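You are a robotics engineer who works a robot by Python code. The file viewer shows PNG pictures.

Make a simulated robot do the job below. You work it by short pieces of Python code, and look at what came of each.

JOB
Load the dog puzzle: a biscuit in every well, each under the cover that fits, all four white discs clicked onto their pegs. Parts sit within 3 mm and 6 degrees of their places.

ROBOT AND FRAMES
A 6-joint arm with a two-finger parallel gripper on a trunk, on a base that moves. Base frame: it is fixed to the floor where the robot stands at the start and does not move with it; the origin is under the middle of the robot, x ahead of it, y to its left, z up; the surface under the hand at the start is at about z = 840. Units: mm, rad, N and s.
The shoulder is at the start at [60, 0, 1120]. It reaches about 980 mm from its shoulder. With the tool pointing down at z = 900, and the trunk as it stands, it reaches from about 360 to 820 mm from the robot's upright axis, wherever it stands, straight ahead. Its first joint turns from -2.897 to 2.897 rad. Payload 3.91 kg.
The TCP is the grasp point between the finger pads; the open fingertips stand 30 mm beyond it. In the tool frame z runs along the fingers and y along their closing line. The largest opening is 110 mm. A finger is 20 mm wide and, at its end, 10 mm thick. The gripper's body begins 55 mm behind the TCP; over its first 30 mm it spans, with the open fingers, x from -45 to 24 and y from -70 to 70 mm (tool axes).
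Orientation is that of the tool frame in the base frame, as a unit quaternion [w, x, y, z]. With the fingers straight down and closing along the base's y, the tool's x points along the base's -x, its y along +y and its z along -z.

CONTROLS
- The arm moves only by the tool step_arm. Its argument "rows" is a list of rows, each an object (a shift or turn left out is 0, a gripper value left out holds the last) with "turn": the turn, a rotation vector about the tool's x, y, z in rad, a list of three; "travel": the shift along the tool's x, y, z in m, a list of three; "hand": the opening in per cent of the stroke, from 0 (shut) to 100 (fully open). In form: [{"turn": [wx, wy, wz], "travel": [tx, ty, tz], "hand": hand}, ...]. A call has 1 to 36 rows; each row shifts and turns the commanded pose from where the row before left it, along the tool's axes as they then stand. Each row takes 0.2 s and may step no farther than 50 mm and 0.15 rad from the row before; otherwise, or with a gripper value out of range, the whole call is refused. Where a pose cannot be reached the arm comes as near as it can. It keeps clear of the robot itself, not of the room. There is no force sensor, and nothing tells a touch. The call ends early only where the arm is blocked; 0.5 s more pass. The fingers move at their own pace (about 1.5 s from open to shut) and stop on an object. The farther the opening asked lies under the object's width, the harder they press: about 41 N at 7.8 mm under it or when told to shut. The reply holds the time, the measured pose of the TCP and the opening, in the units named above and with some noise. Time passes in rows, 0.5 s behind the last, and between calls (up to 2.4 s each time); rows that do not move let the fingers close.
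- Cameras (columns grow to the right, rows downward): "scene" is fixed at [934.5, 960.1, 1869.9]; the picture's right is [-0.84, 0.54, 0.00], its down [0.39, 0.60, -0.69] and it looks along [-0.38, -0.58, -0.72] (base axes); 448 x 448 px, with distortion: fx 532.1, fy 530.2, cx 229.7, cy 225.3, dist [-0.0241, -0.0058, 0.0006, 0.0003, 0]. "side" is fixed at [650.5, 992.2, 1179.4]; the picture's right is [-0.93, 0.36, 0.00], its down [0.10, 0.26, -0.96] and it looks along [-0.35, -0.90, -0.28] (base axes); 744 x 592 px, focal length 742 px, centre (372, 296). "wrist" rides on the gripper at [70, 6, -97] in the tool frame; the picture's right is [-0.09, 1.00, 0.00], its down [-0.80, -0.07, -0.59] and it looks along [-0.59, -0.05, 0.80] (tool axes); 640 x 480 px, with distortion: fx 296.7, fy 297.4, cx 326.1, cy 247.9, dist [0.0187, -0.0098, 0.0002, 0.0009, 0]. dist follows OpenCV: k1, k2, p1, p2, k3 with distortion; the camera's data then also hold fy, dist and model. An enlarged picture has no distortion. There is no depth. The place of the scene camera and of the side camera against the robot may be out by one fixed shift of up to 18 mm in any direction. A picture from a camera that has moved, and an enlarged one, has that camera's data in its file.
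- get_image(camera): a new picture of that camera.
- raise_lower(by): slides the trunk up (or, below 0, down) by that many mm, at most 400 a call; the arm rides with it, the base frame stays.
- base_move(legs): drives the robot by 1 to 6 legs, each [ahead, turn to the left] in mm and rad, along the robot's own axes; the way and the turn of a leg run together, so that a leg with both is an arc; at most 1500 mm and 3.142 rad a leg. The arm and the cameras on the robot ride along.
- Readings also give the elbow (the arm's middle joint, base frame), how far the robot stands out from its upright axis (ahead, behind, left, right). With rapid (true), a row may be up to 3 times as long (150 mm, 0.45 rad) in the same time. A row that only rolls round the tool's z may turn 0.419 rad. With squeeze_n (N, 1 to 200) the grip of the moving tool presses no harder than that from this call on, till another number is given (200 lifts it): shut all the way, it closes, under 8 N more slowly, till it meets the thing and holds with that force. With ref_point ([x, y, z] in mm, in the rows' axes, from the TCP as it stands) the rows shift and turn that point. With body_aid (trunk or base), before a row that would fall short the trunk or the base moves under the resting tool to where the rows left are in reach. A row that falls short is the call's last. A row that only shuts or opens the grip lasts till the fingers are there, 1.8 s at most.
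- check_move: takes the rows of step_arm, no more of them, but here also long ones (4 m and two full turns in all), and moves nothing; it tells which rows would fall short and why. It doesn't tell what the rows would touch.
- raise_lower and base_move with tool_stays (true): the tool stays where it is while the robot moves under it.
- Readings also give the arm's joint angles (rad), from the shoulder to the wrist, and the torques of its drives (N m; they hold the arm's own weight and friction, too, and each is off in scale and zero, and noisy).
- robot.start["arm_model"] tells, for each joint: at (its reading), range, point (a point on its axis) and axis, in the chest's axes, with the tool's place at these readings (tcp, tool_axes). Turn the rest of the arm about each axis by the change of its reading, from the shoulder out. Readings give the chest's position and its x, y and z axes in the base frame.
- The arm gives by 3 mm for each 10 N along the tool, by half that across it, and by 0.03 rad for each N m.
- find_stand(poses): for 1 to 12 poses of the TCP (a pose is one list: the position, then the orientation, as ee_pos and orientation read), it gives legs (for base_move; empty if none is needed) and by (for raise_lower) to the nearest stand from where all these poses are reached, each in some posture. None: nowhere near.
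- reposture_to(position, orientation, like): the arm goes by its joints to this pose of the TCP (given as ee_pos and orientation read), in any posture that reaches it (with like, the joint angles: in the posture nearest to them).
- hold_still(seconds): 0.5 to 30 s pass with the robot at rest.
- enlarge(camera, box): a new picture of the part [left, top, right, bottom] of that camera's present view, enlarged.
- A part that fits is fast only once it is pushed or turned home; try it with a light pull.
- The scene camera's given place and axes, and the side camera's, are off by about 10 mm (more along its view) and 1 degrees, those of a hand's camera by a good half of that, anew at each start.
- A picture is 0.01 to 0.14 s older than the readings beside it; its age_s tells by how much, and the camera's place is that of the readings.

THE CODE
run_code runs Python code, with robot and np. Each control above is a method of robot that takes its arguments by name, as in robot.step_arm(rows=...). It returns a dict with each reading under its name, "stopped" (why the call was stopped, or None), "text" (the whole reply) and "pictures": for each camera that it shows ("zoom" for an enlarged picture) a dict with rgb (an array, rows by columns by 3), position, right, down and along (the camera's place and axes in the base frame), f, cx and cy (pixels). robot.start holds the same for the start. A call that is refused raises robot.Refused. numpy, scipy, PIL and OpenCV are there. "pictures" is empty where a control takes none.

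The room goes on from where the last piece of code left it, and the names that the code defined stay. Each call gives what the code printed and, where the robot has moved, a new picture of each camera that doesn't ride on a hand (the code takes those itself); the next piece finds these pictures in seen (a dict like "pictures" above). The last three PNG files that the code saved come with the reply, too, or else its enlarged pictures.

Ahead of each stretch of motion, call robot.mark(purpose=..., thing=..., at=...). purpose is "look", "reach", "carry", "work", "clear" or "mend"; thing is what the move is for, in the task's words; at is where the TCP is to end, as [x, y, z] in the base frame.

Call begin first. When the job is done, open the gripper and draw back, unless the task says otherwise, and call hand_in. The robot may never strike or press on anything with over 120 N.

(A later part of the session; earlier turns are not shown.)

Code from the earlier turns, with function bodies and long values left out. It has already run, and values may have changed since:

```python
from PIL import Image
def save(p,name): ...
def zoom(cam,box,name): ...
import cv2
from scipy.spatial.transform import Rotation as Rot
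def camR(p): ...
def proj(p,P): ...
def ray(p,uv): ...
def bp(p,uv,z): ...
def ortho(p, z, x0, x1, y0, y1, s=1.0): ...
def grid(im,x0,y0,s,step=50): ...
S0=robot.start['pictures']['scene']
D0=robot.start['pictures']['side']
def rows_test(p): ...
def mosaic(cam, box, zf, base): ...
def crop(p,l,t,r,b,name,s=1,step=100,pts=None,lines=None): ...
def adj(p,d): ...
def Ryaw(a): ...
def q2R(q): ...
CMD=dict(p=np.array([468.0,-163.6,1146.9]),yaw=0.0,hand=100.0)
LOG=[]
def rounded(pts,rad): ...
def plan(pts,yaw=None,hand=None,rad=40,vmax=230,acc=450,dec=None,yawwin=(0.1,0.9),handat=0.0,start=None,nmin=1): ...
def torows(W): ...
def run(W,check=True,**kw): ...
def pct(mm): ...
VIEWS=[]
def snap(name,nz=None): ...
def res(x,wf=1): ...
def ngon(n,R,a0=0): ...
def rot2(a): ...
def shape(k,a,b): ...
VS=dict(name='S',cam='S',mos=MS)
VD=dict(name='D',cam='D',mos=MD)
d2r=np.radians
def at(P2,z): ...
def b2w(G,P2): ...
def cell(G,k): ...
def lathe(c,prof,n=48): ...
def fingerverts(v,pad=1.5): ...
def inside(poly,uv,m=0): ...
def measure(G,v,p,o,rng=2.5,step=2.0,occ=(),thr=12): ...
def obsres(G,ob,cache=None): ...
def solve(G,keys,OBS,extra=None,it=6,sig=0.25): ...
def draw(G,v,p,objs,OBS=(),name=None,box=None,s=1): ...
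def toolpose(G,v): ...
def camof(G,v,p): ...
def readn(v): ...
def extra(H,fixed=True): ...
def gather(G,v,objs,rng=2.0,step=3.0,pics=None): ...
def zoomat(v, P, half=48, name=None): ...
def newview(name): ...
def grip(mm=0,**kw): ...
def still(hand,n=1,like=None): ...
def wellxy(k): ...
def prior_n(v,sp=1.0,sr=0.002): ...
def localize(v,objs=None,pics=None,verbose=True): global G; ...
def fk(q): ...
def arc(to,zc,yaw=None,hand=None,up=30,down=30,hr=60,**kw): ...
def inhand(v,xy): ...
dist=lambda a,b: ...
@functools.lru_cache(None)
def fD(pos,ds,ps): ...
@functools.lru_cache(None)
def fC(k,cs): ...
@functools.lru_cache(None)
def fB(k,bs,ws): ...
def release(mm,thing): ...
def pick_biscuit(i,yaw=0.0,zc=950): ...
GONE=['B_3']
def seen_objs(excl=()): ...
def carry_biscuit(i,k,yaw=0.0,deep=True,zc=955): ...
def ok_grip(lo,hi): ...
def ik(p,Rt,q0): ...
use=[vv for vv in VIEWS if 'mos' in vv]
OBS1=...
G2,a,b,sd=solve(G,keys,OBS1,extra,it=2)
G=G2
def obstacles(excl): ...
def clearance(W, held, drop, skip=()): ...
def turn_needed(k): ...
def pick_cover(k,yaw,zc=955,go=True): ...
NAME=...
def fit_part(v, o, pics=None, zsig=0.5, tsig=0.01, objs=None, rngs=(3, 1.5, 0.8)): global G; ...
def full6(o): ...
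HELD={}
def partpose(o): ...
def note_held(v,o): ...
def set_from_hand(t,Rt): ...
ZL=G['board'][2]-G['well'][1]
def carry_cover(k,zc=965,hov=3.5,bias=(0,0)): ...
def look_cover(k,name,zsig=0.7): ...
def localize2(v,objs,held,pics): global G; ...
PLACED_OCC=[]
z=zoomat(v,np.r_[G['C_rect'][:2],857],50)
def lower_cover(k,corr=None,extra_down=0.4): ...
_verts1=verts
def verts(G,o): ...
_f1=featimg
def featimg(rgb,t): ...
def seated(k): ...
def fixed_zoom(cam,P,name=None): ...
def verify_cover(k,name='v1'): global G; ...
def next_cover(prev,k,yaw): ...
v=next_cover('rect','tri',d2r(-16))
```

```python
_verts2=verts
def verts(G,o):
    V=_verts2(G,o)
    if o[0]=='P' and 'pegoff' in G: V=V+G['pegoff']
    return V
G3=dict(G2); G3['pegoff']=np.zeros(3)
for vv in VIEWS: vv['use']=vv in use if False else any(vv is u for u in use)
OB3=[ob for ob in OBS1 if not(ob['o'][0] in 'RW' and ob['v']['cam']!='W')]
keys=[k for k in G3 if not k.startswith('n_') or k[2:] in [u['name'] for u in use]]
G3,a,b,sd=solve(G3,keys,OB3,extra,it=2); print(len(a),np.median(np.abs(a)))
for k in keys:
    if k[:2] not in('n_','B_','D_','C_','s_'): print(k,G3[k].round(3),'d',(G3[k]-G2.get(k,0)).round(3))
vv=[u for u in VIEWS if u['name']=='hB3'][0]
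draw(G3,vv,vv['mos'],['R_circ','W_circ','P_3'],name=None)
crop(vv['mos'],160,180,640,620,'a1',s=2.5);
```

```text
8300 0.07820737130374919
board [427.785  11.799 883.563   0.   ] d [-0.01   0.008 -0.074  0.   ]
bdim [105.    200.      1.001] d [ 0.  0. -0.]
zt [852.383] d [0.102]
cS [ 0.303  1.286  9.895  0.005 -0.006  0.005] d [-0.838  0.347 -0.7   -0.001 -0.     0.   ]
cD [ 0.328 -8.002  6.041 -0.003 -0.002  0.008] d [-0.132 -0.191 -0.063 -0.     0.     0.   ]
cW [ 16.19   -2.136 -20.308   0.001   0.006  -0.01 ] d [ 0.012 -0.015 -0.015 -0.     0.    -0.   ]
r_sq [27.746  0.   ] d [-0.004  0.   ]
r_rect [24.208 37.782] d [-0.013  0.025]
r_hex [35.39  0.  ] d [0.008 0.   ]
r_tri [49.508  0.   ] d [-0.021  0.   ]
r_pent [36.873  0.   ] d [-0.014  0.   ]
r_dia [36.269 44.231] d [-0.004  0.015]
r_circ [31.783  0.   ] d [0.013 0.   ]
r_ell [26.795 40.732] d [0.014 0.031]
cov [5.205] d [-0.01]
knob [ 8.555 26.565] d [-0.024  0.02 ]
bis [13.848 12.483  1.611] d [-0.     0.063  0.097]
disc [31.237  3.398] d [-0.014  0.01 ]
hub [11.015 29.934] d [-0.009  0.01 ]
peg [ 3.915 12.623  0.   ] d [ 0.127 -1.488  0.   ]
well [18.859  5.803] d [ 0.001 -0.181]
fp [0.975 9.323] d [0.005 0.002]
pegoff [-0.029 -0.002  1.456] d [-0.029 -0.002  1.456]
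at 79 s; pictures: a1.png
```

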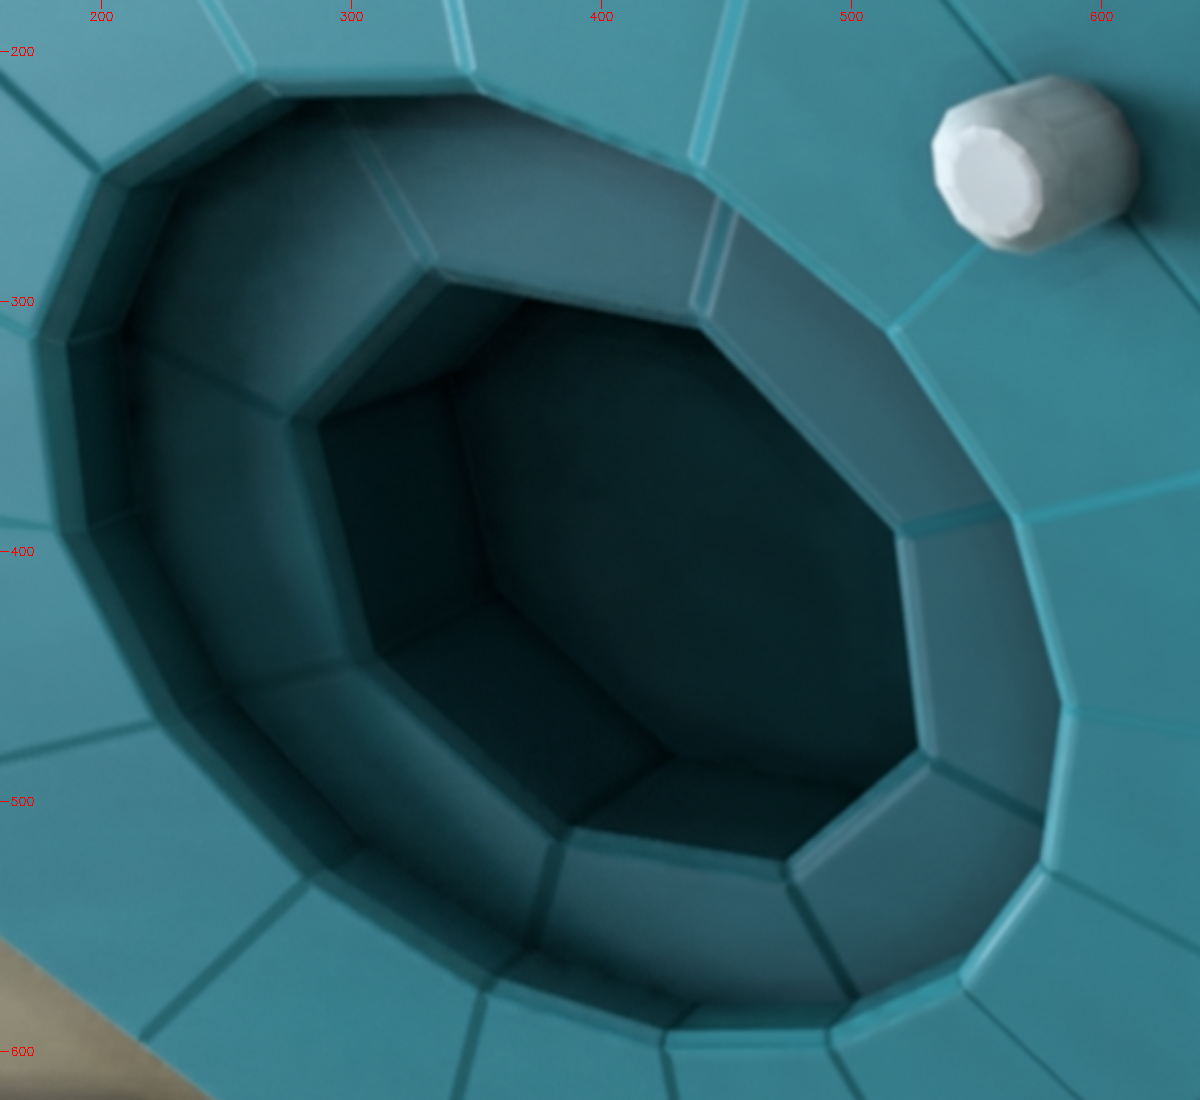

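```python
for k in G3:
    if k[:2] not in('n_',) and k not in('C_rect','C_tri'): G[k]=G3[k]
ZL=879.2
v=carry_cover('tri',hov=4.6)
```

```text
gaps {'f:board': 14.0, 'h:board': 4.6}
t=82.0 n=14 cmd=[478.1 -38.1 927.6] yaw=16.3 err=[ 0.4 -0.4 -1.2] rot=[-0.002 -0.    -0.002] open=16.3 chest=[-0.2, 0.4, 1118.9] stopped=None
loc hCtri [ 0.591  0.2   -0.609 -0.001  0.002 -0.002] +- [0.06 0.09 0.08] n 549 med 0.06
pred [478.368 -38.042  -0.007 887.555  -0.002   0.002]
fit C_tri [478.167 -38.144  -0.003 887.81    0.      0.001] +- [0.213 0.153 0.005 0.418 0.01  0.008] n 111 med 0.07
in hand [ 0.52 -0.06 39.15]
tri: off [0.33 0.07] turn 0.21 deg, above ledge 8.61, tilt [0.01 0.08]
at 82 s; pictures: scene, side, a1.png, a2.png
```

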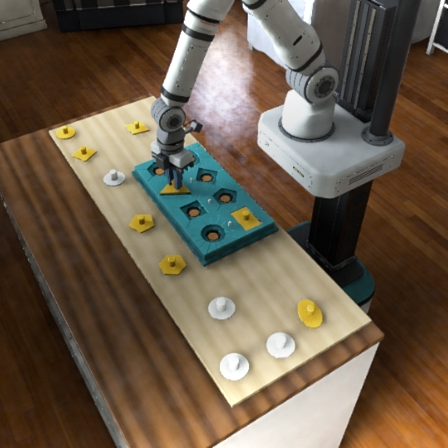

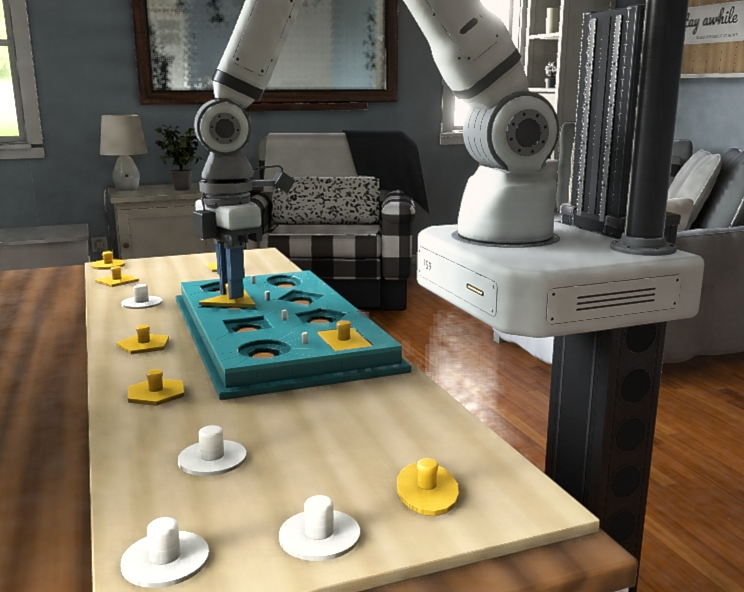

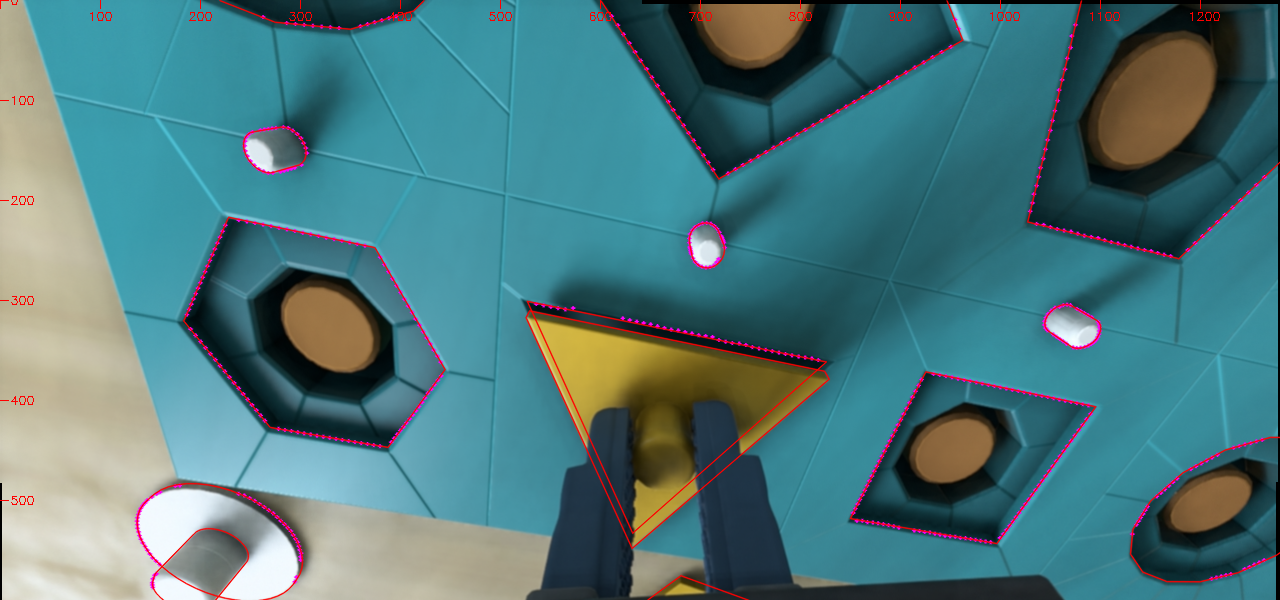

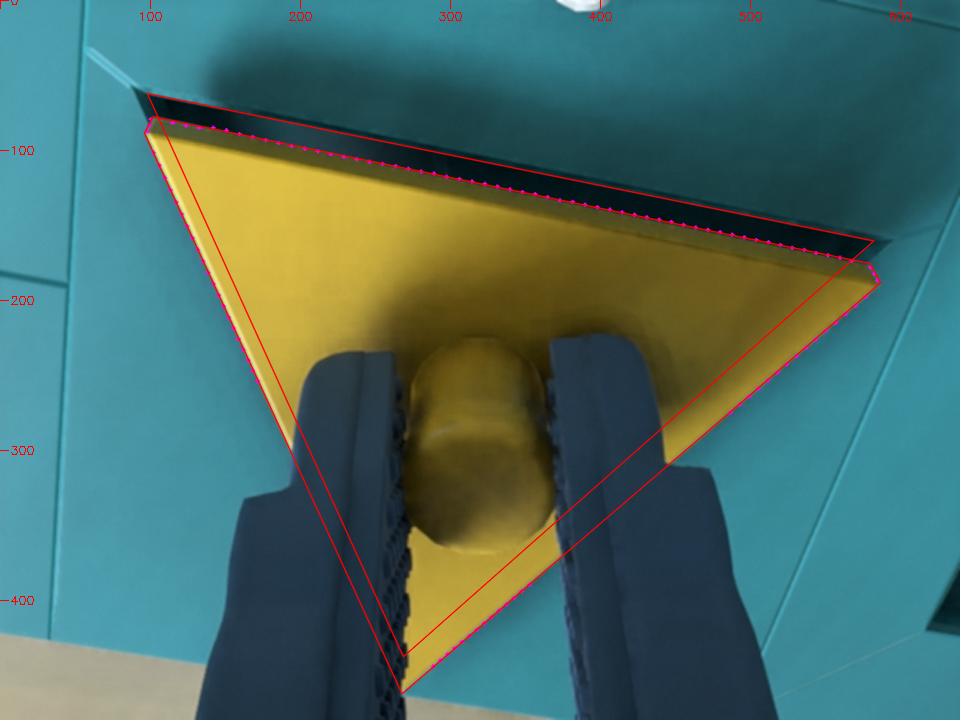

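```python
def lower_cover(k,corr=None,extra_down=0.3):
    o='C_'+k; e=-(G[o][:2]-wellxy(k)) if corr is None else np.array(corr); dy=turn_needed(k); h=G[o][3]-ZL+extra_down
    p=CMD['p']; W=[dict(p=p+np.r_[e*f,-h*g],yaw=CMD['yaw']+dy*f,hand=CMD['hand']) for f,g in ((1,.12),(1,.4),(1,.78),(1,1))]
    run(W)
    v=newview('sC'+k+str(len(VIEWS))); v['mos']=mosaic('wrist',[0,0,640,300],2,v['full'])
    set_from_hand(*toolpose(G,v)); OB=localize2(v,seen_objs((o,'K_'+k)),o,[v['mos']]); set_from_hand(*toolpose(G,v))
    print(f"{k}: off {(G[o][:2]-wellxy(k)).round(2)} above ledge {G[o][3]-ZL:.2f}; torques",LOG[-2][1]['joint torques'],LOG[-1][1]['joint torques'])
    z=zoomat(v,np.r_[wellxy(k),884],48); pd=fixed_zoom('side',np.r_[wellxy(k),888])
    Image.fromarray(np.hstack([cv2.resize(z['rgb'],(789,592),interpolation=cv2.INTER_CUBIC),pd['rgb']])).save('s1.png')
    return v
v=lower_cover('tri',corr=(-0.4,-0.1))
```

```text
t=83.1 n=4 cmd=[477.7 -38.2 918.7] yaw=16.5 err=[-0.  -0.7 -0.9] rot=[-0.002  0.002  0.003] open=16.3 chest=[-0.1, 0.4, 1118.8] stopped=None
loc sCtri24 [ 0.971 -0.467 -0.025 -0.     0.003  0.002] +- [0.06 0.08 0.08] n 476 med 0.06
tri: off [ 0.27 -0.68] above ledge 0.28; torques [0.82, -16.66, 0.13, -3.93, 0.11, 0.23, 0.08] [0.71, -16.92, 0.29, -3.79, 0.09, 0.2, 0.1]
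at 83 s; pictures: scene, side, s1.png
```

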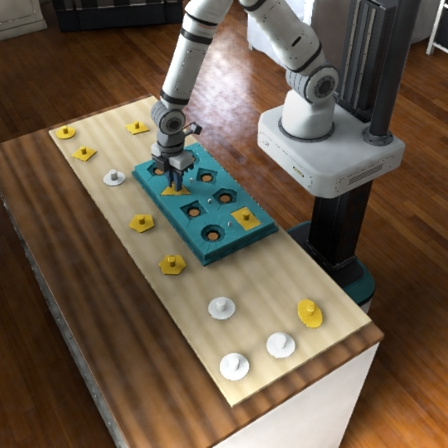

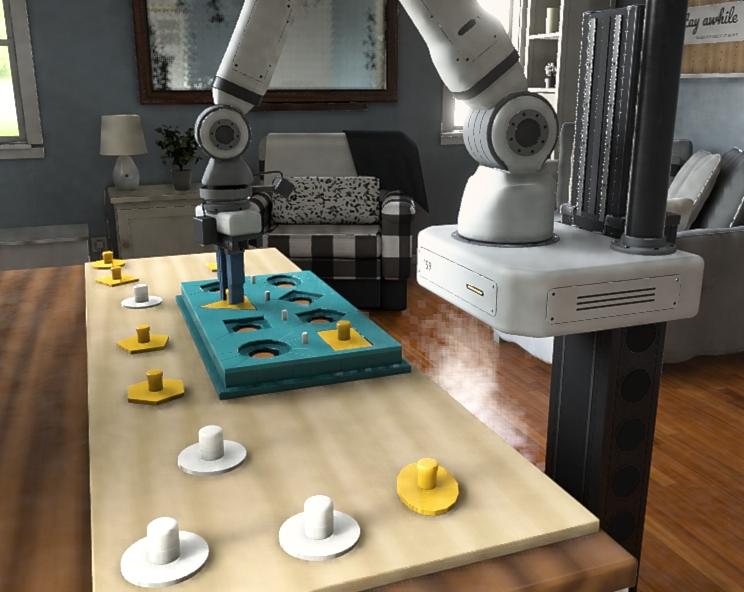

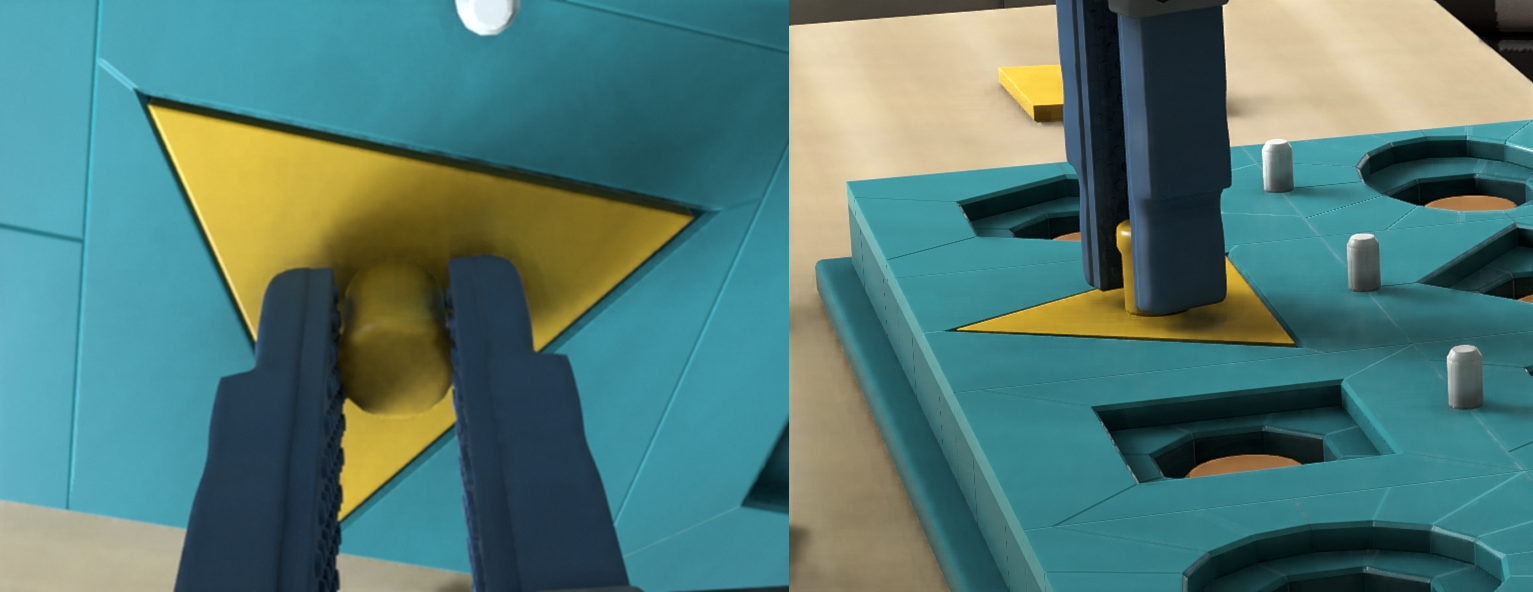

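```python
def next_cover(prev,k,yaw):
    release(31,NAME[prev]+' cover'); seated(prev)
    v=pick_cover(k,yaw,zc=963); ok_grip(13,19)
    o='C_'+k
    try: localize2(v,seen_objs((o,'K_'+k)),o,[v['mos']])
    except ValueError: print('no landmarks')
    full6(o); z=zoomat(v,np.r_[G[o][:2],857],52)
    OB=fit_part(v,o,pics=[z],zsig=0.4); note_held(v,o); draw(G,v,z,[o],OB,name='a3')
    verify_cover(prev); return v
v=next_cover('tri','pent',d2r(16.5))
assert np.abs(HELD['p'][:2]).max()<3
v=carry_cover('pent',hov=4.6,zc=968)
```

```text
t=83.8 n=1 cmd=[477.7 -38.2 918.7] yaw=16.5 err=[-0.1 -0.7 -1.1] rot=[-0.002  0.002  0.004] open=31.3 chest=[-0.3, 0.3, 1118.8] stopped=None
gaps {'f:C_tri': 6.4, 'f:K_tri': 6.9, 'f:board': 7.2}
t=87.3 n=10 cmd=[606.    4.4 891.5] yaw=16.5 err=[-0.  -0.8 -2.1] rot=[-0.002  0.002  0.003] open=16.2 chest=[-0.3, 0.3, 1118.8] stopped=None
loc gCpent [ 0.478  0.447 -2.205 -0.002  0.002  0.003] +- [0.15 0.31 0.32] n 86 med 0.09
fit C_pent [606.203   4.729   0.38  852.491  -0.      0.002] +- [0.176 0.127 0.008 0.327 0.009 0.008] n 90 med 0.03
in hand [ 0.26 -0.   36.79]
verify tri: off [ 0.43 -0.  ] turn -0.04 z 879.67 tilt [0.01 0.03] n 352 med 0.05
gaps {'f:board': 11.4, 'h:board': 4.6}
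t=90.0 n=11 cmd=[378.   61.8 924.9] yaw=-5.2 err=[1.1 0.6 0.6] rot=[0.    0.    0.002] open=16.2 chest=[-0.3, 0.3, 1118.9] stopped=None
loc hCpent [ 0.194  0.18   0.556 -0.001  0.002  0.003] +- [0.09 0.12 0.1 ] n 375 med 0.11
pred [377.858  61.962  -0.    888.719   0.001   0.002]
fit C_pent [377.398  62.109   0.007 889.37    0.     -0.002] +- [0.218 0.135 0.009 0.436 0.009 0.008] n 92 med 0.12
in hand [ 0.73  0.1  36.14]
pent: off [-0.33  0.3 ] turn -0.38 deg, above ledge 10.17, tilt [ 0.03 -0.1 ]
at 90 s; pictures: scene, side, v1.png, a1.png, a2.png
```

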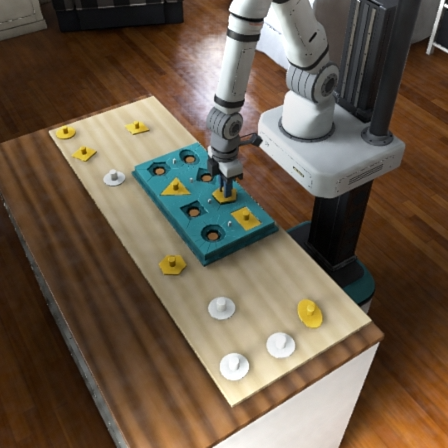

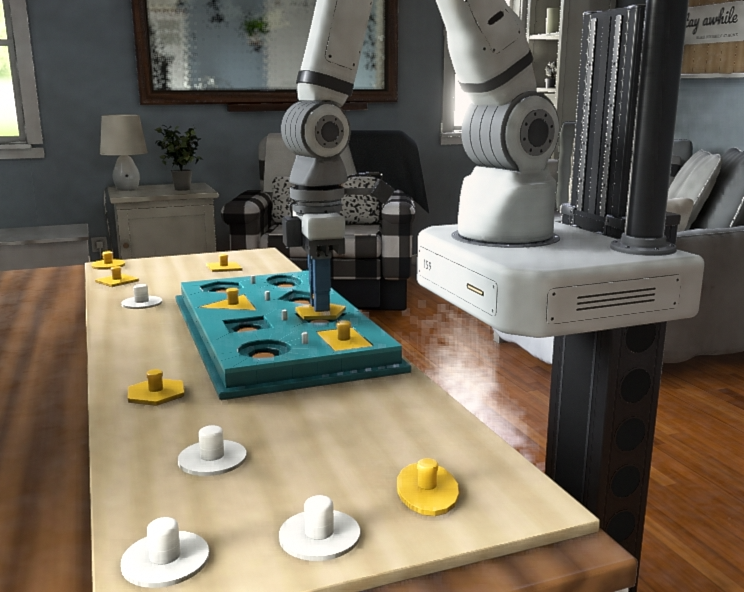

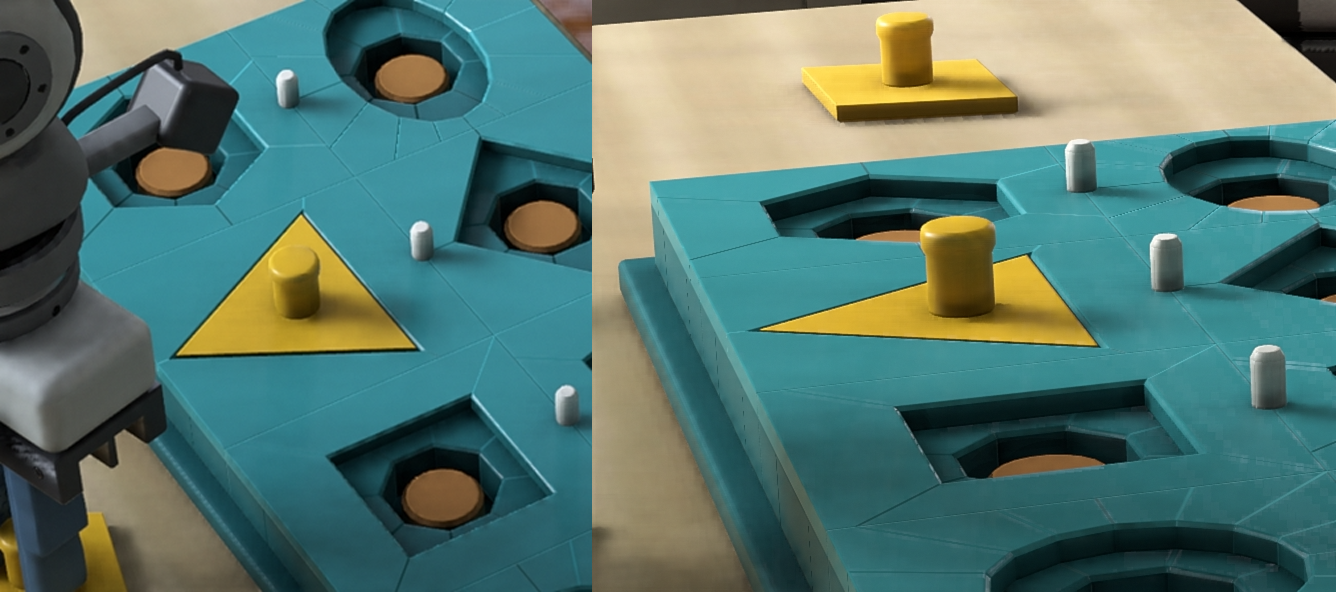

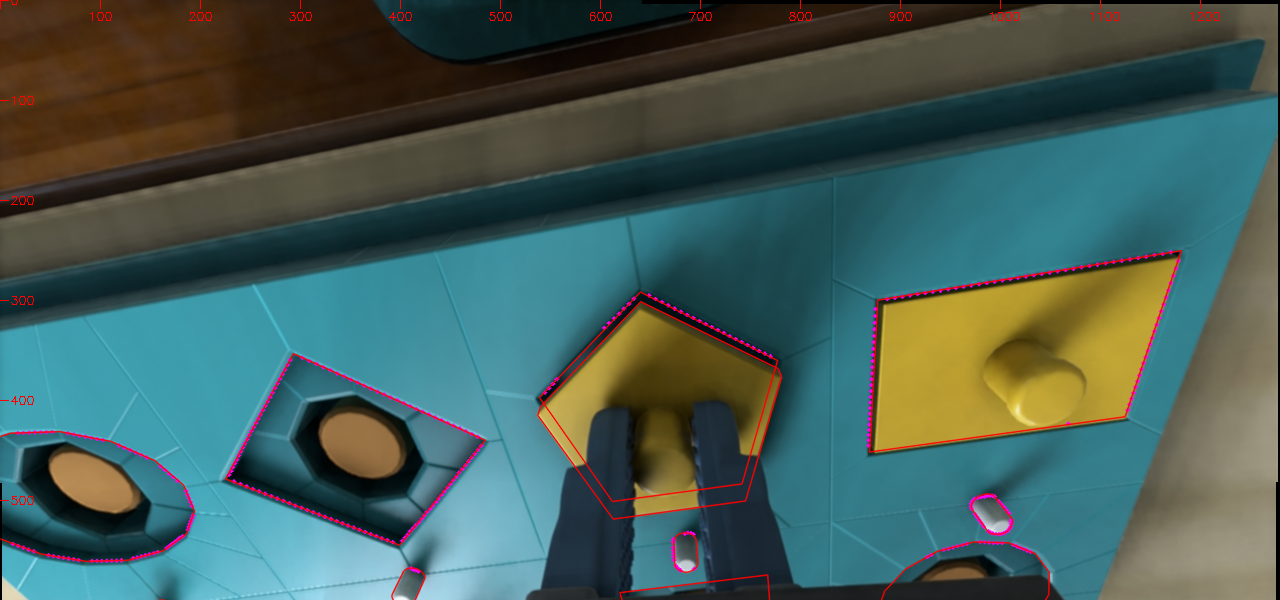

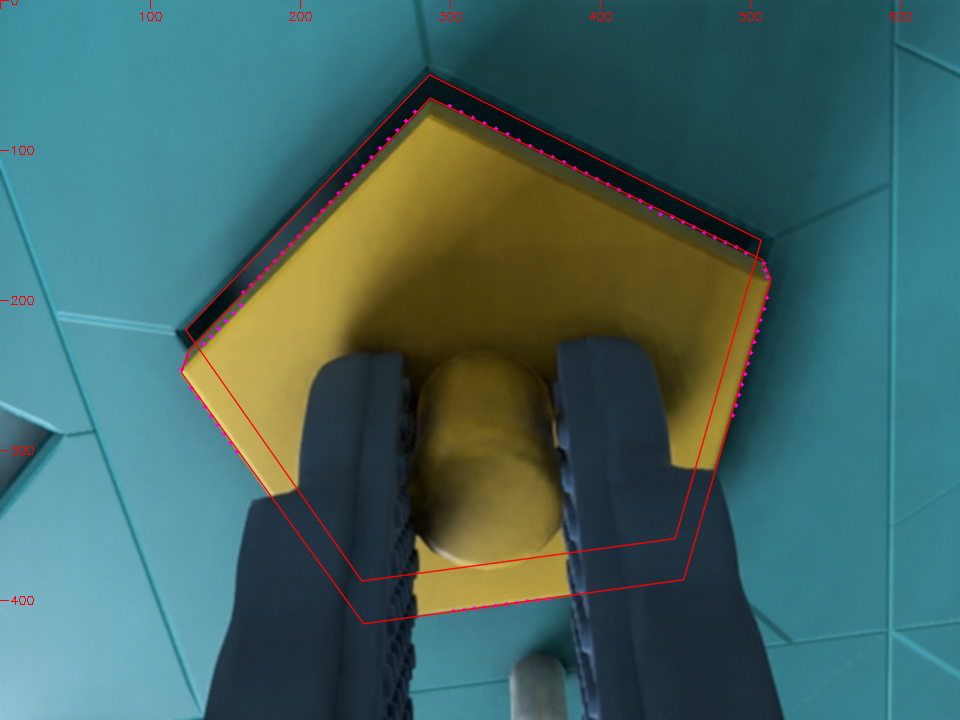

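```python
HELD['p']=np.array([0.35,0.0,36.65]); set_from_hand(*toolpose(G,v))
def look_cover(k,name,zsig=0.3):
    o='C_'+k; v=newview(name); v['mos']=mosaic('wrist',[0,0,640,300],2,v['full'])
    z=zoomat(v,np.r_[wellxy(k),884],48)
    set_from_hand(*toolpose(G,v)); objs=seen_objs((o,'K_'+k))
    OB=localize2(v,objs,o,[v['mos']])
    set_from_hand(*toolpose(G,v)); pred=G[o].copy()
    OB+=fit_part(v,o,pics=[z],zsig=zsig); d=G[o]-pred
    if np.abs(d[:2]).max()<0.7 and abs(d[2])<0.015: G[o]=pred+0.35*d
    else: print('part moved in hand',d)
    note_held(v,o)
    e=G[o][:2]-wellxy(k); print(f"{k}: off {e.round(2)} turn {np.degrees(turn_needed(k)):.2f} deg, above ledge {G[o][3]-ZL:.2f}, tilt {np.degrees(G[o][4:]).round(2)}")
    draw(G,v,v['mos'],[x for x in objs if x[0]!='B']+[o],OB,name='a1'); draw(G,v,z,[o,'R_'+k],OB,name='a2')
    return v
v=lower_cover('pent')
```

```text
t=91.0 n=4 cmd=[377.9  61.6 915. ] yaw=-5.6 err=[-0.  -0.6 -0.4] rot=[0.    0.004 0.   ] open=16.3 chest=[-0.6, 0.4, 1119.0] stopped=None
loc sCpent27 [ 0.753 -0.031  1.08  -0.     0.005  0.001] +- [0.09 0.13 0.1 ] n 288 med 0.09
pent: off [ 0.45 -0.2 ] above ledge 0.23; torques [0.54, -12.6, 0.16, -2.83, 0.25, 0.15, 0.07] [1.44, -11.32, 0.21, -2.29, 0.12, 0.15, 0.07]
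at 91 s; pictures: scene, side, s1.png
```

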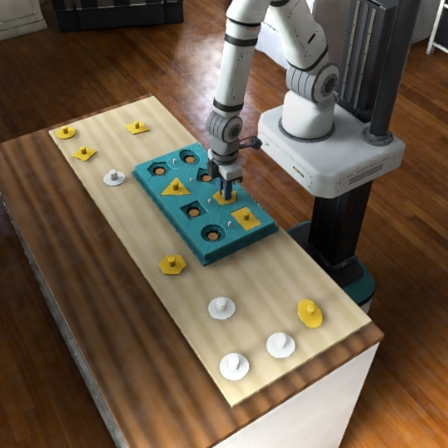

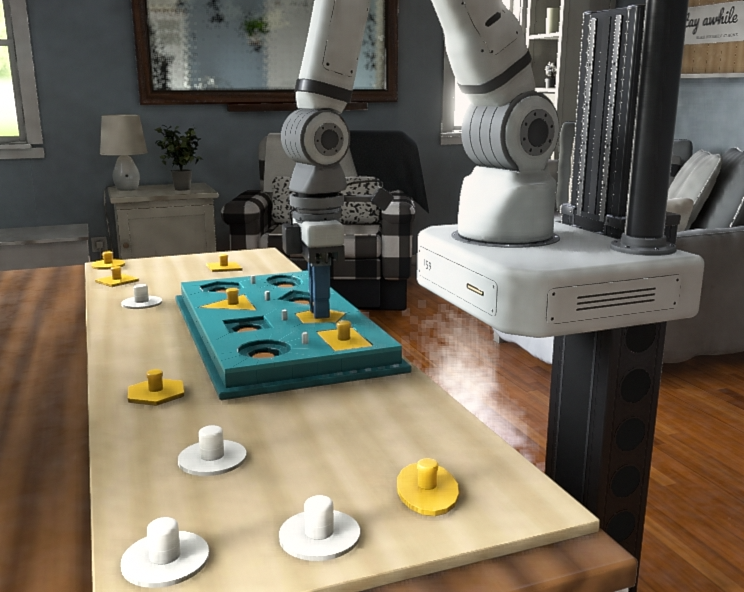

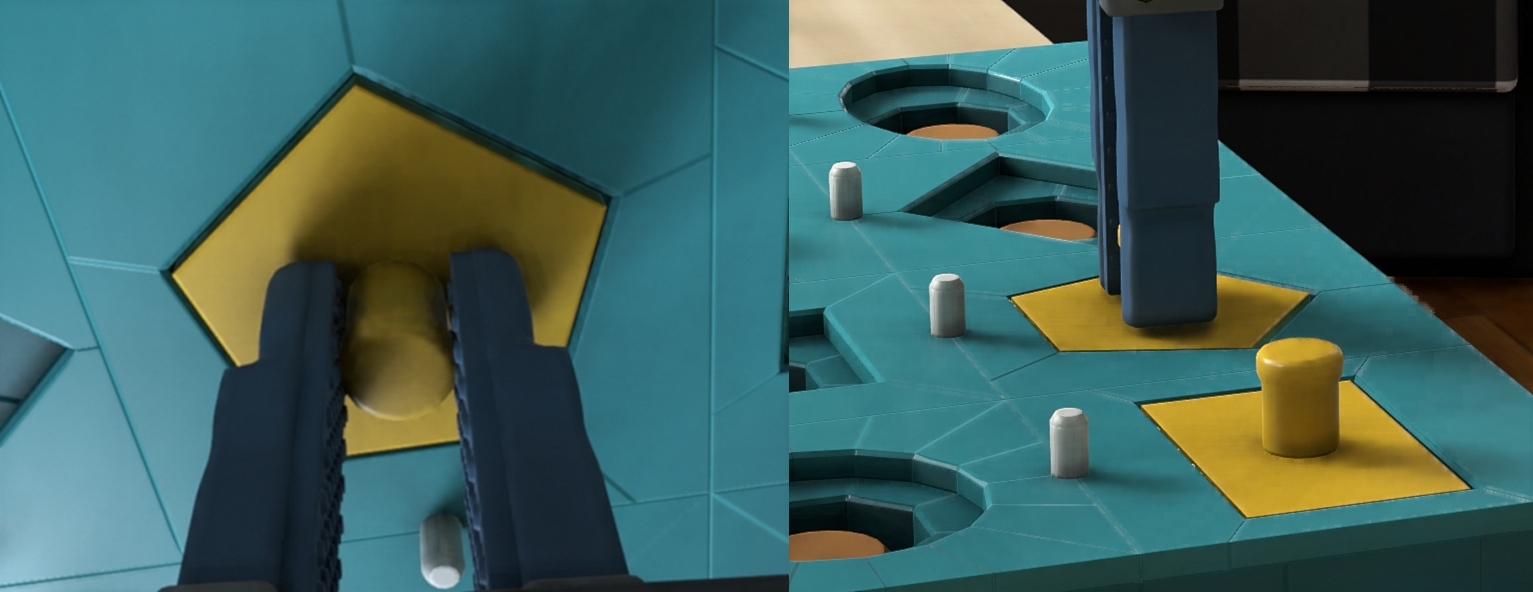

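```python
ZL=879.4; ZC=G['zt'][0]+39.6
v=next_cover('pent','ell',d2r(-5.6))
assert np.abs(HELD['p'][:2]).max()<3
v=carry_cover('ell',hov=4.6,zc=968)
```

```text
t=91.6 n=1 cmd=[377.9  61.6 915. ] yaw=-5.6 err=[2.  0.3 0. ] rot=[0.    0.004 0.   ] open=31.1 chest=[-0.4, 0.4, 1118.8] stopped=None
gaps {'f:C_pent': 3.0, 'f:K_pent': 5.0, 'f:board': 3.8}
t=96.1 n=16 cmd=[408.3 473.3 892. ] yaw=-5.6 err=[-0.3 -0.6  0.3] rot=[ 0.002 -0.002  0.002] open=16.4 chest=[-0.3, 0.4, 1118.9] stopped=None
no landmarks
fit C_ell [407.872 472.623  -0.284 852.522   0.003   0.004] +- [0.175 0.148 0.012 0.316 0.01  0.009] n 99 med 0.09
in hand [-0.5  -0.04 39.22]
verify pent: off [0.94 0.43] turn 0.13 z 879.58 tilt [-0.3   0.09] n 300 med 0.09
gaps {'h:board': 4.6, 'f:board': 13.8}
t=100.2 n=19 cmd=[ 377.3 -138.4  927.4] yaw=10.7 err=[-1.3 -1.5 -1.8] rot=[-0.001  0.006 -0.004] open=16.4 chest=[-0.2, 0.1, 1118.8] stopped=None
loc hCell [-0.981 -0.508 -1.895 -0.003  0.006 -0.003] +- [0.13 0.2  0.13] n 205 med 0.11
fit C_ell [ 376.504 -139.098   -0.003  886.351    0.001    0.002] +- [0.159 0.153 0.012 0.264 0.01  0.009] n 97 med 0.1
in hand [-0.46 -0.09 39.19]
ell: off [-1.26 -0.68] turn 0.21 deg, above ledge 6.90, tilt [-0.05  0.46]
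at 100 s; pictures: scene, side, v1.png, a1.png, a2.png
```

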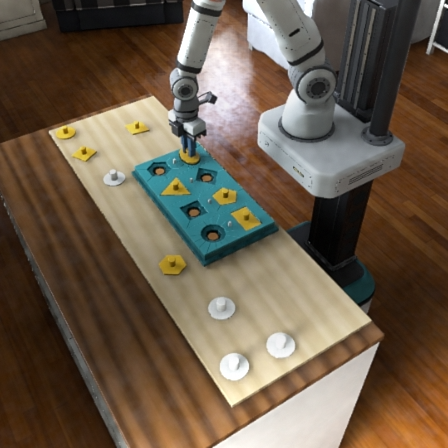

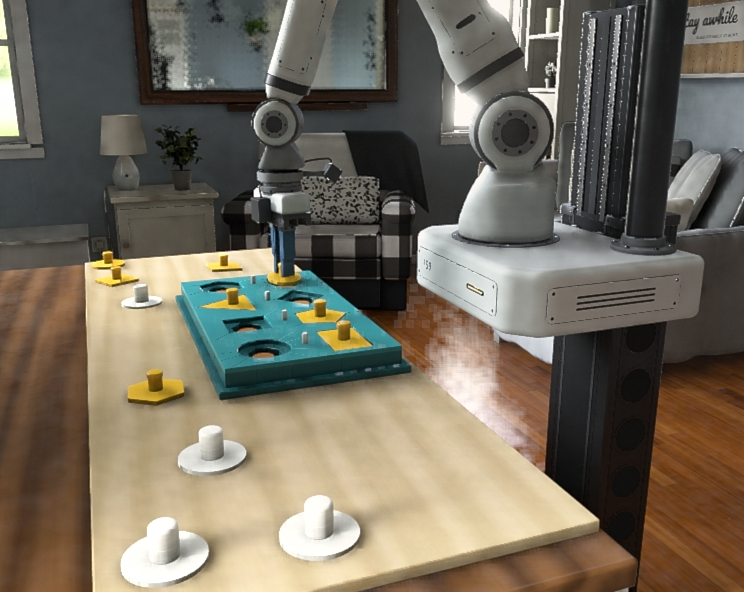

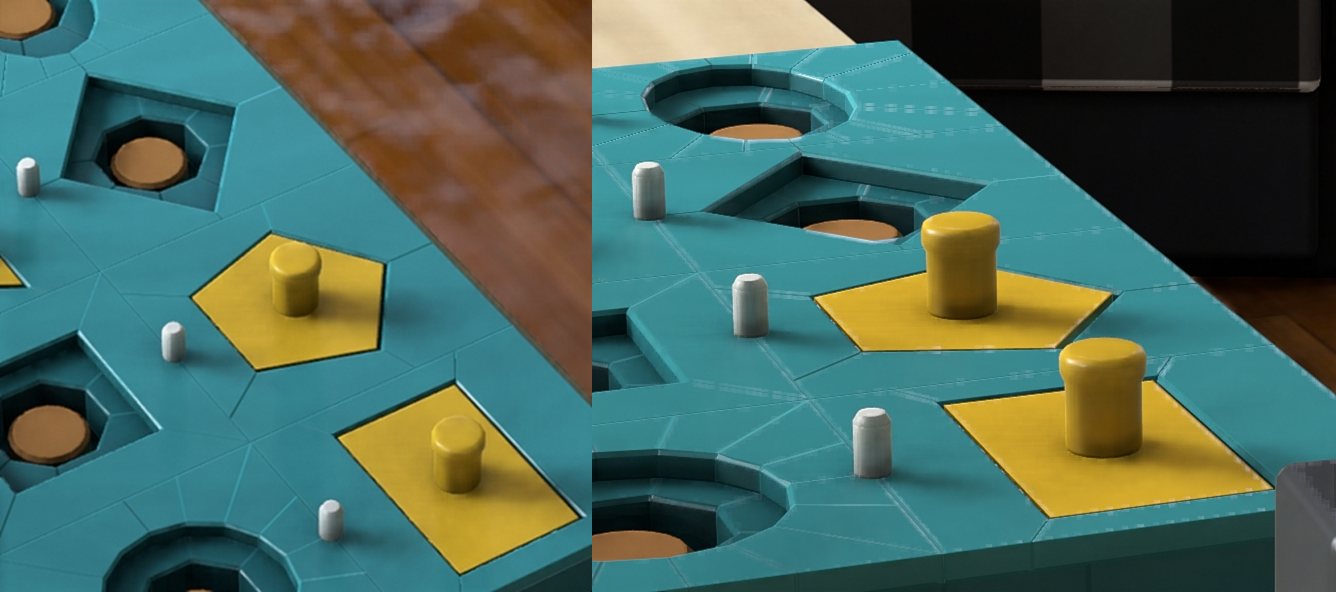

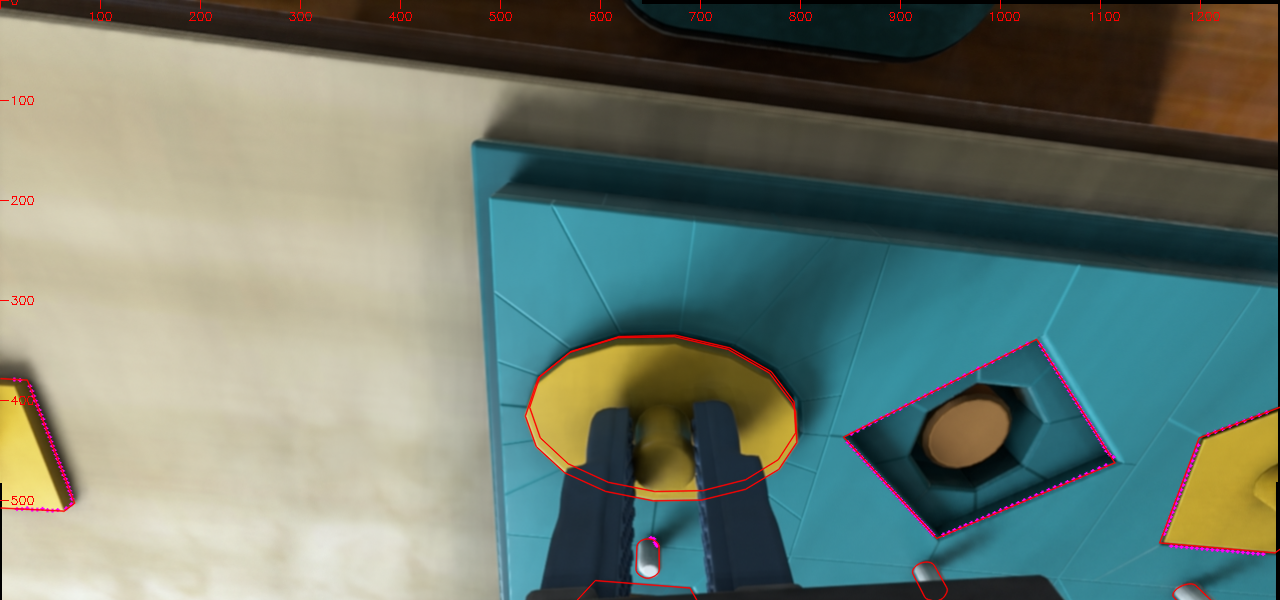

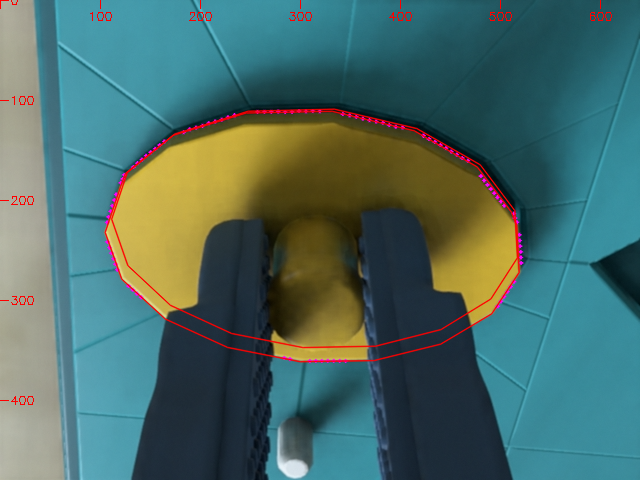

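```python
def lower_cover(k,corr=None,keep=0.6):
    o='C_'+k; n=G['n_'+VIEWS[-1]['name']][:3]
    nf=keep*n+(1-keep)*np.array([0.8,-0.1,0.])       # expected stopping error after a short move
    e=-(G[o][:2]-wellxy(k))+(n-nf)[:2] if corr is None else np.array(corr); dy=turn_needed(k); h=G[o][3]-ZL+0.3+(nf-n)[2]
    g0=0.12 if G[o][3]>887.5 else 0.0
    print('corr',e.round(2),'down',round(h,1))
    p=CMD['p']; W=[dict(p=p+np.r_[e,-h*g],yaw=CMD['yaw']+dy,hand=CMD['hand']) for g in (g0,.35,.75,1)]
    run(W)
    v=newview('sC'+k+str(len(VIEWS))); v['mos']=mosaic('wrist',[0,0,640,300],2,v['full'])
    set_from_hand(*toolpose(G,v)); OB=localize2(v,seen_objs((o,'K_'+k)),o,[v['mos']]); set_from_hand(*toolpose(G,v))
    print(f"{k}: off {(G[o][:2]-wellxy(k)).round(2)} above ledge {G[o][3]-ZL:.2f}; torques",LOG[-2][1]['joint torques'],LOG[-1][1]['joint torques'])
    z=zoomat(v,np.r_[wellxy(k),884],48); pd=fixed_zoom('side',np.r_[wellxy(k),888])
    Image.fromarray(np.hstack([cv2.resize(z['rgb'],(789,592),interpolation=cv2.INTER_CUBIC),pd['rgb']])).save('s1.png')
    return v
v=lower_cover('ell')
```

```text
corr [0.54 0.51] down 8.0
t=101.5 n=4 cmd=[ 377.9 -137.9  919.4] yaw=10.9 err=[-0.1 -0.9 -2. ] rot=[-0.     0.004  0.002] open=16.4 chest=[-0.3, 0.3, 1118.9] stopped=None
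loc sCell30 [-0.394  0.054 -0.773 -0.003  0.005  0.002] +- [0.14 0.2  0.14] n 188 med 0.13
ell: off [-0.07  0.4 ] above ledge 0.06; torques [0.66, -14.55, 0.18, -3.24, 0.23, 0.23, 0.06] [0.52, -13.47, 0.23, -2.88, 0.15, 0.13, 0.13]
at 101 s; pictures: scene, side, s1.png
```

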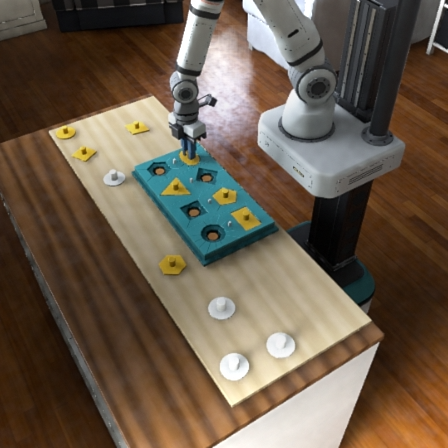

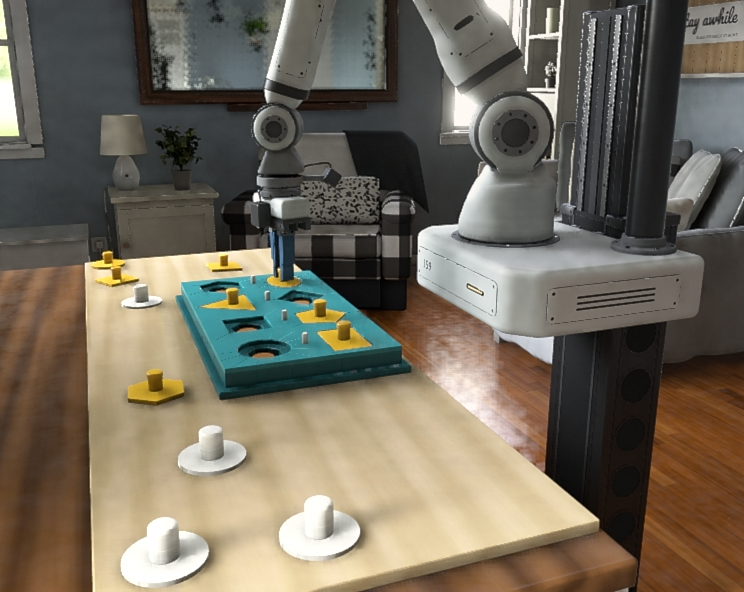

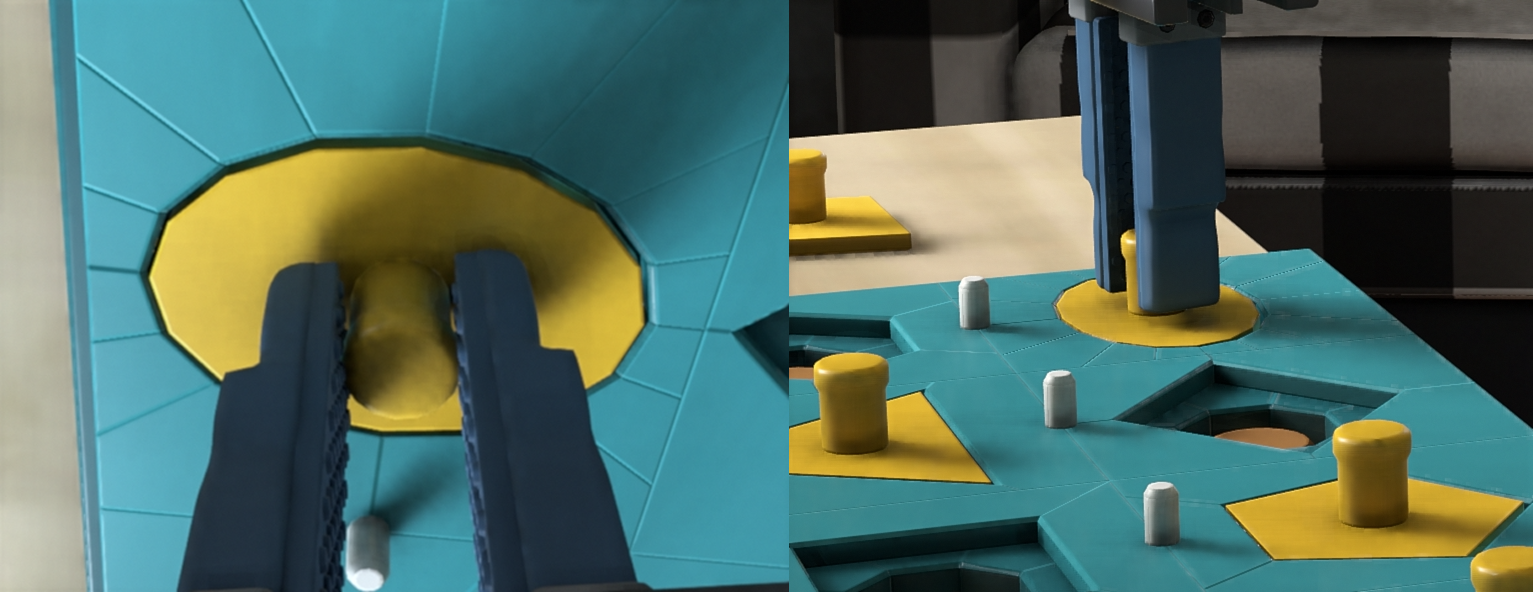

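```python
v=next_cover('ell','dia',d2r(18))
assert np.abs(HELD['p'][:2]).max()<3
v=carry_cover('dia',hov=5.2,zc=968)
```

```text
t=102.0 n=1 cmd=[ 377.9 -137.9  919.4] yaw=10.9 err=[-0.1 -0.9 -2.3] rot=[-0.     0.004  0.002] open=31.6 chest=[-0.3, 0.3, 1118.8] stopped=None
gaps {'f:C_ell': 7.5, 'f:K_ell': 5.0, 'f:board': 8.4}
t=105.6 n=12 cmd=[ 431.3 -390.9  892. ] yaw=18.0 err=[-0.4 -0.3 -0.7] rot=[-0.004 -0.001 -0.003] open=16.5 chest=[-0.3, 0.3, 1118.9] stopped=None
no landmarks
fit C_dia [ 430.762 -391.641    0.723  852.594    0.001    0.001] +- [0.179 0.11  0.005 0.333 0.009 0.008] n 102 med 0.04
in hand [-0.1  -0.07 39.12]
verify ell: off [0.74 0.18] turn 0.13 z 879.41 tilt [-0.13 -0.25] n 281 med 0.07
gaps {'h:board': 5.2, 'h:P_1': 11.9, 'f:board': 14.3}
t=108.7 n=14 cmd=[377.7 -38.2 927.9] yaw=-23.4 err=[-0.5 -1.3 -1.5] rot=[-0.002 -0.002  0.002] open=16.5 chest=[-0.1, 0.3, 1118.8] stopped=None
loc hCdia [ 0.291 -0.622 -1.677 -0.001 -0.002  0.002] +- [0.1  0.12 0.15] n 274 med 0.08
fit C_dia [378.155 -38.949   0.002 887.29    0.     -0.002] +- [0.152 0.137 0.006 0.271 0.009 0.009] n 103 med 0.16
in hand [-0.11 -0.08 39.05]
dia: off [ 0.38 -0.68] turn -0.19 deg, above ledge 7.76, tilt [ 0.08 -0.21]
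at 109 s; pictures: scene, side, v1.png, a1.png, a2.png
```

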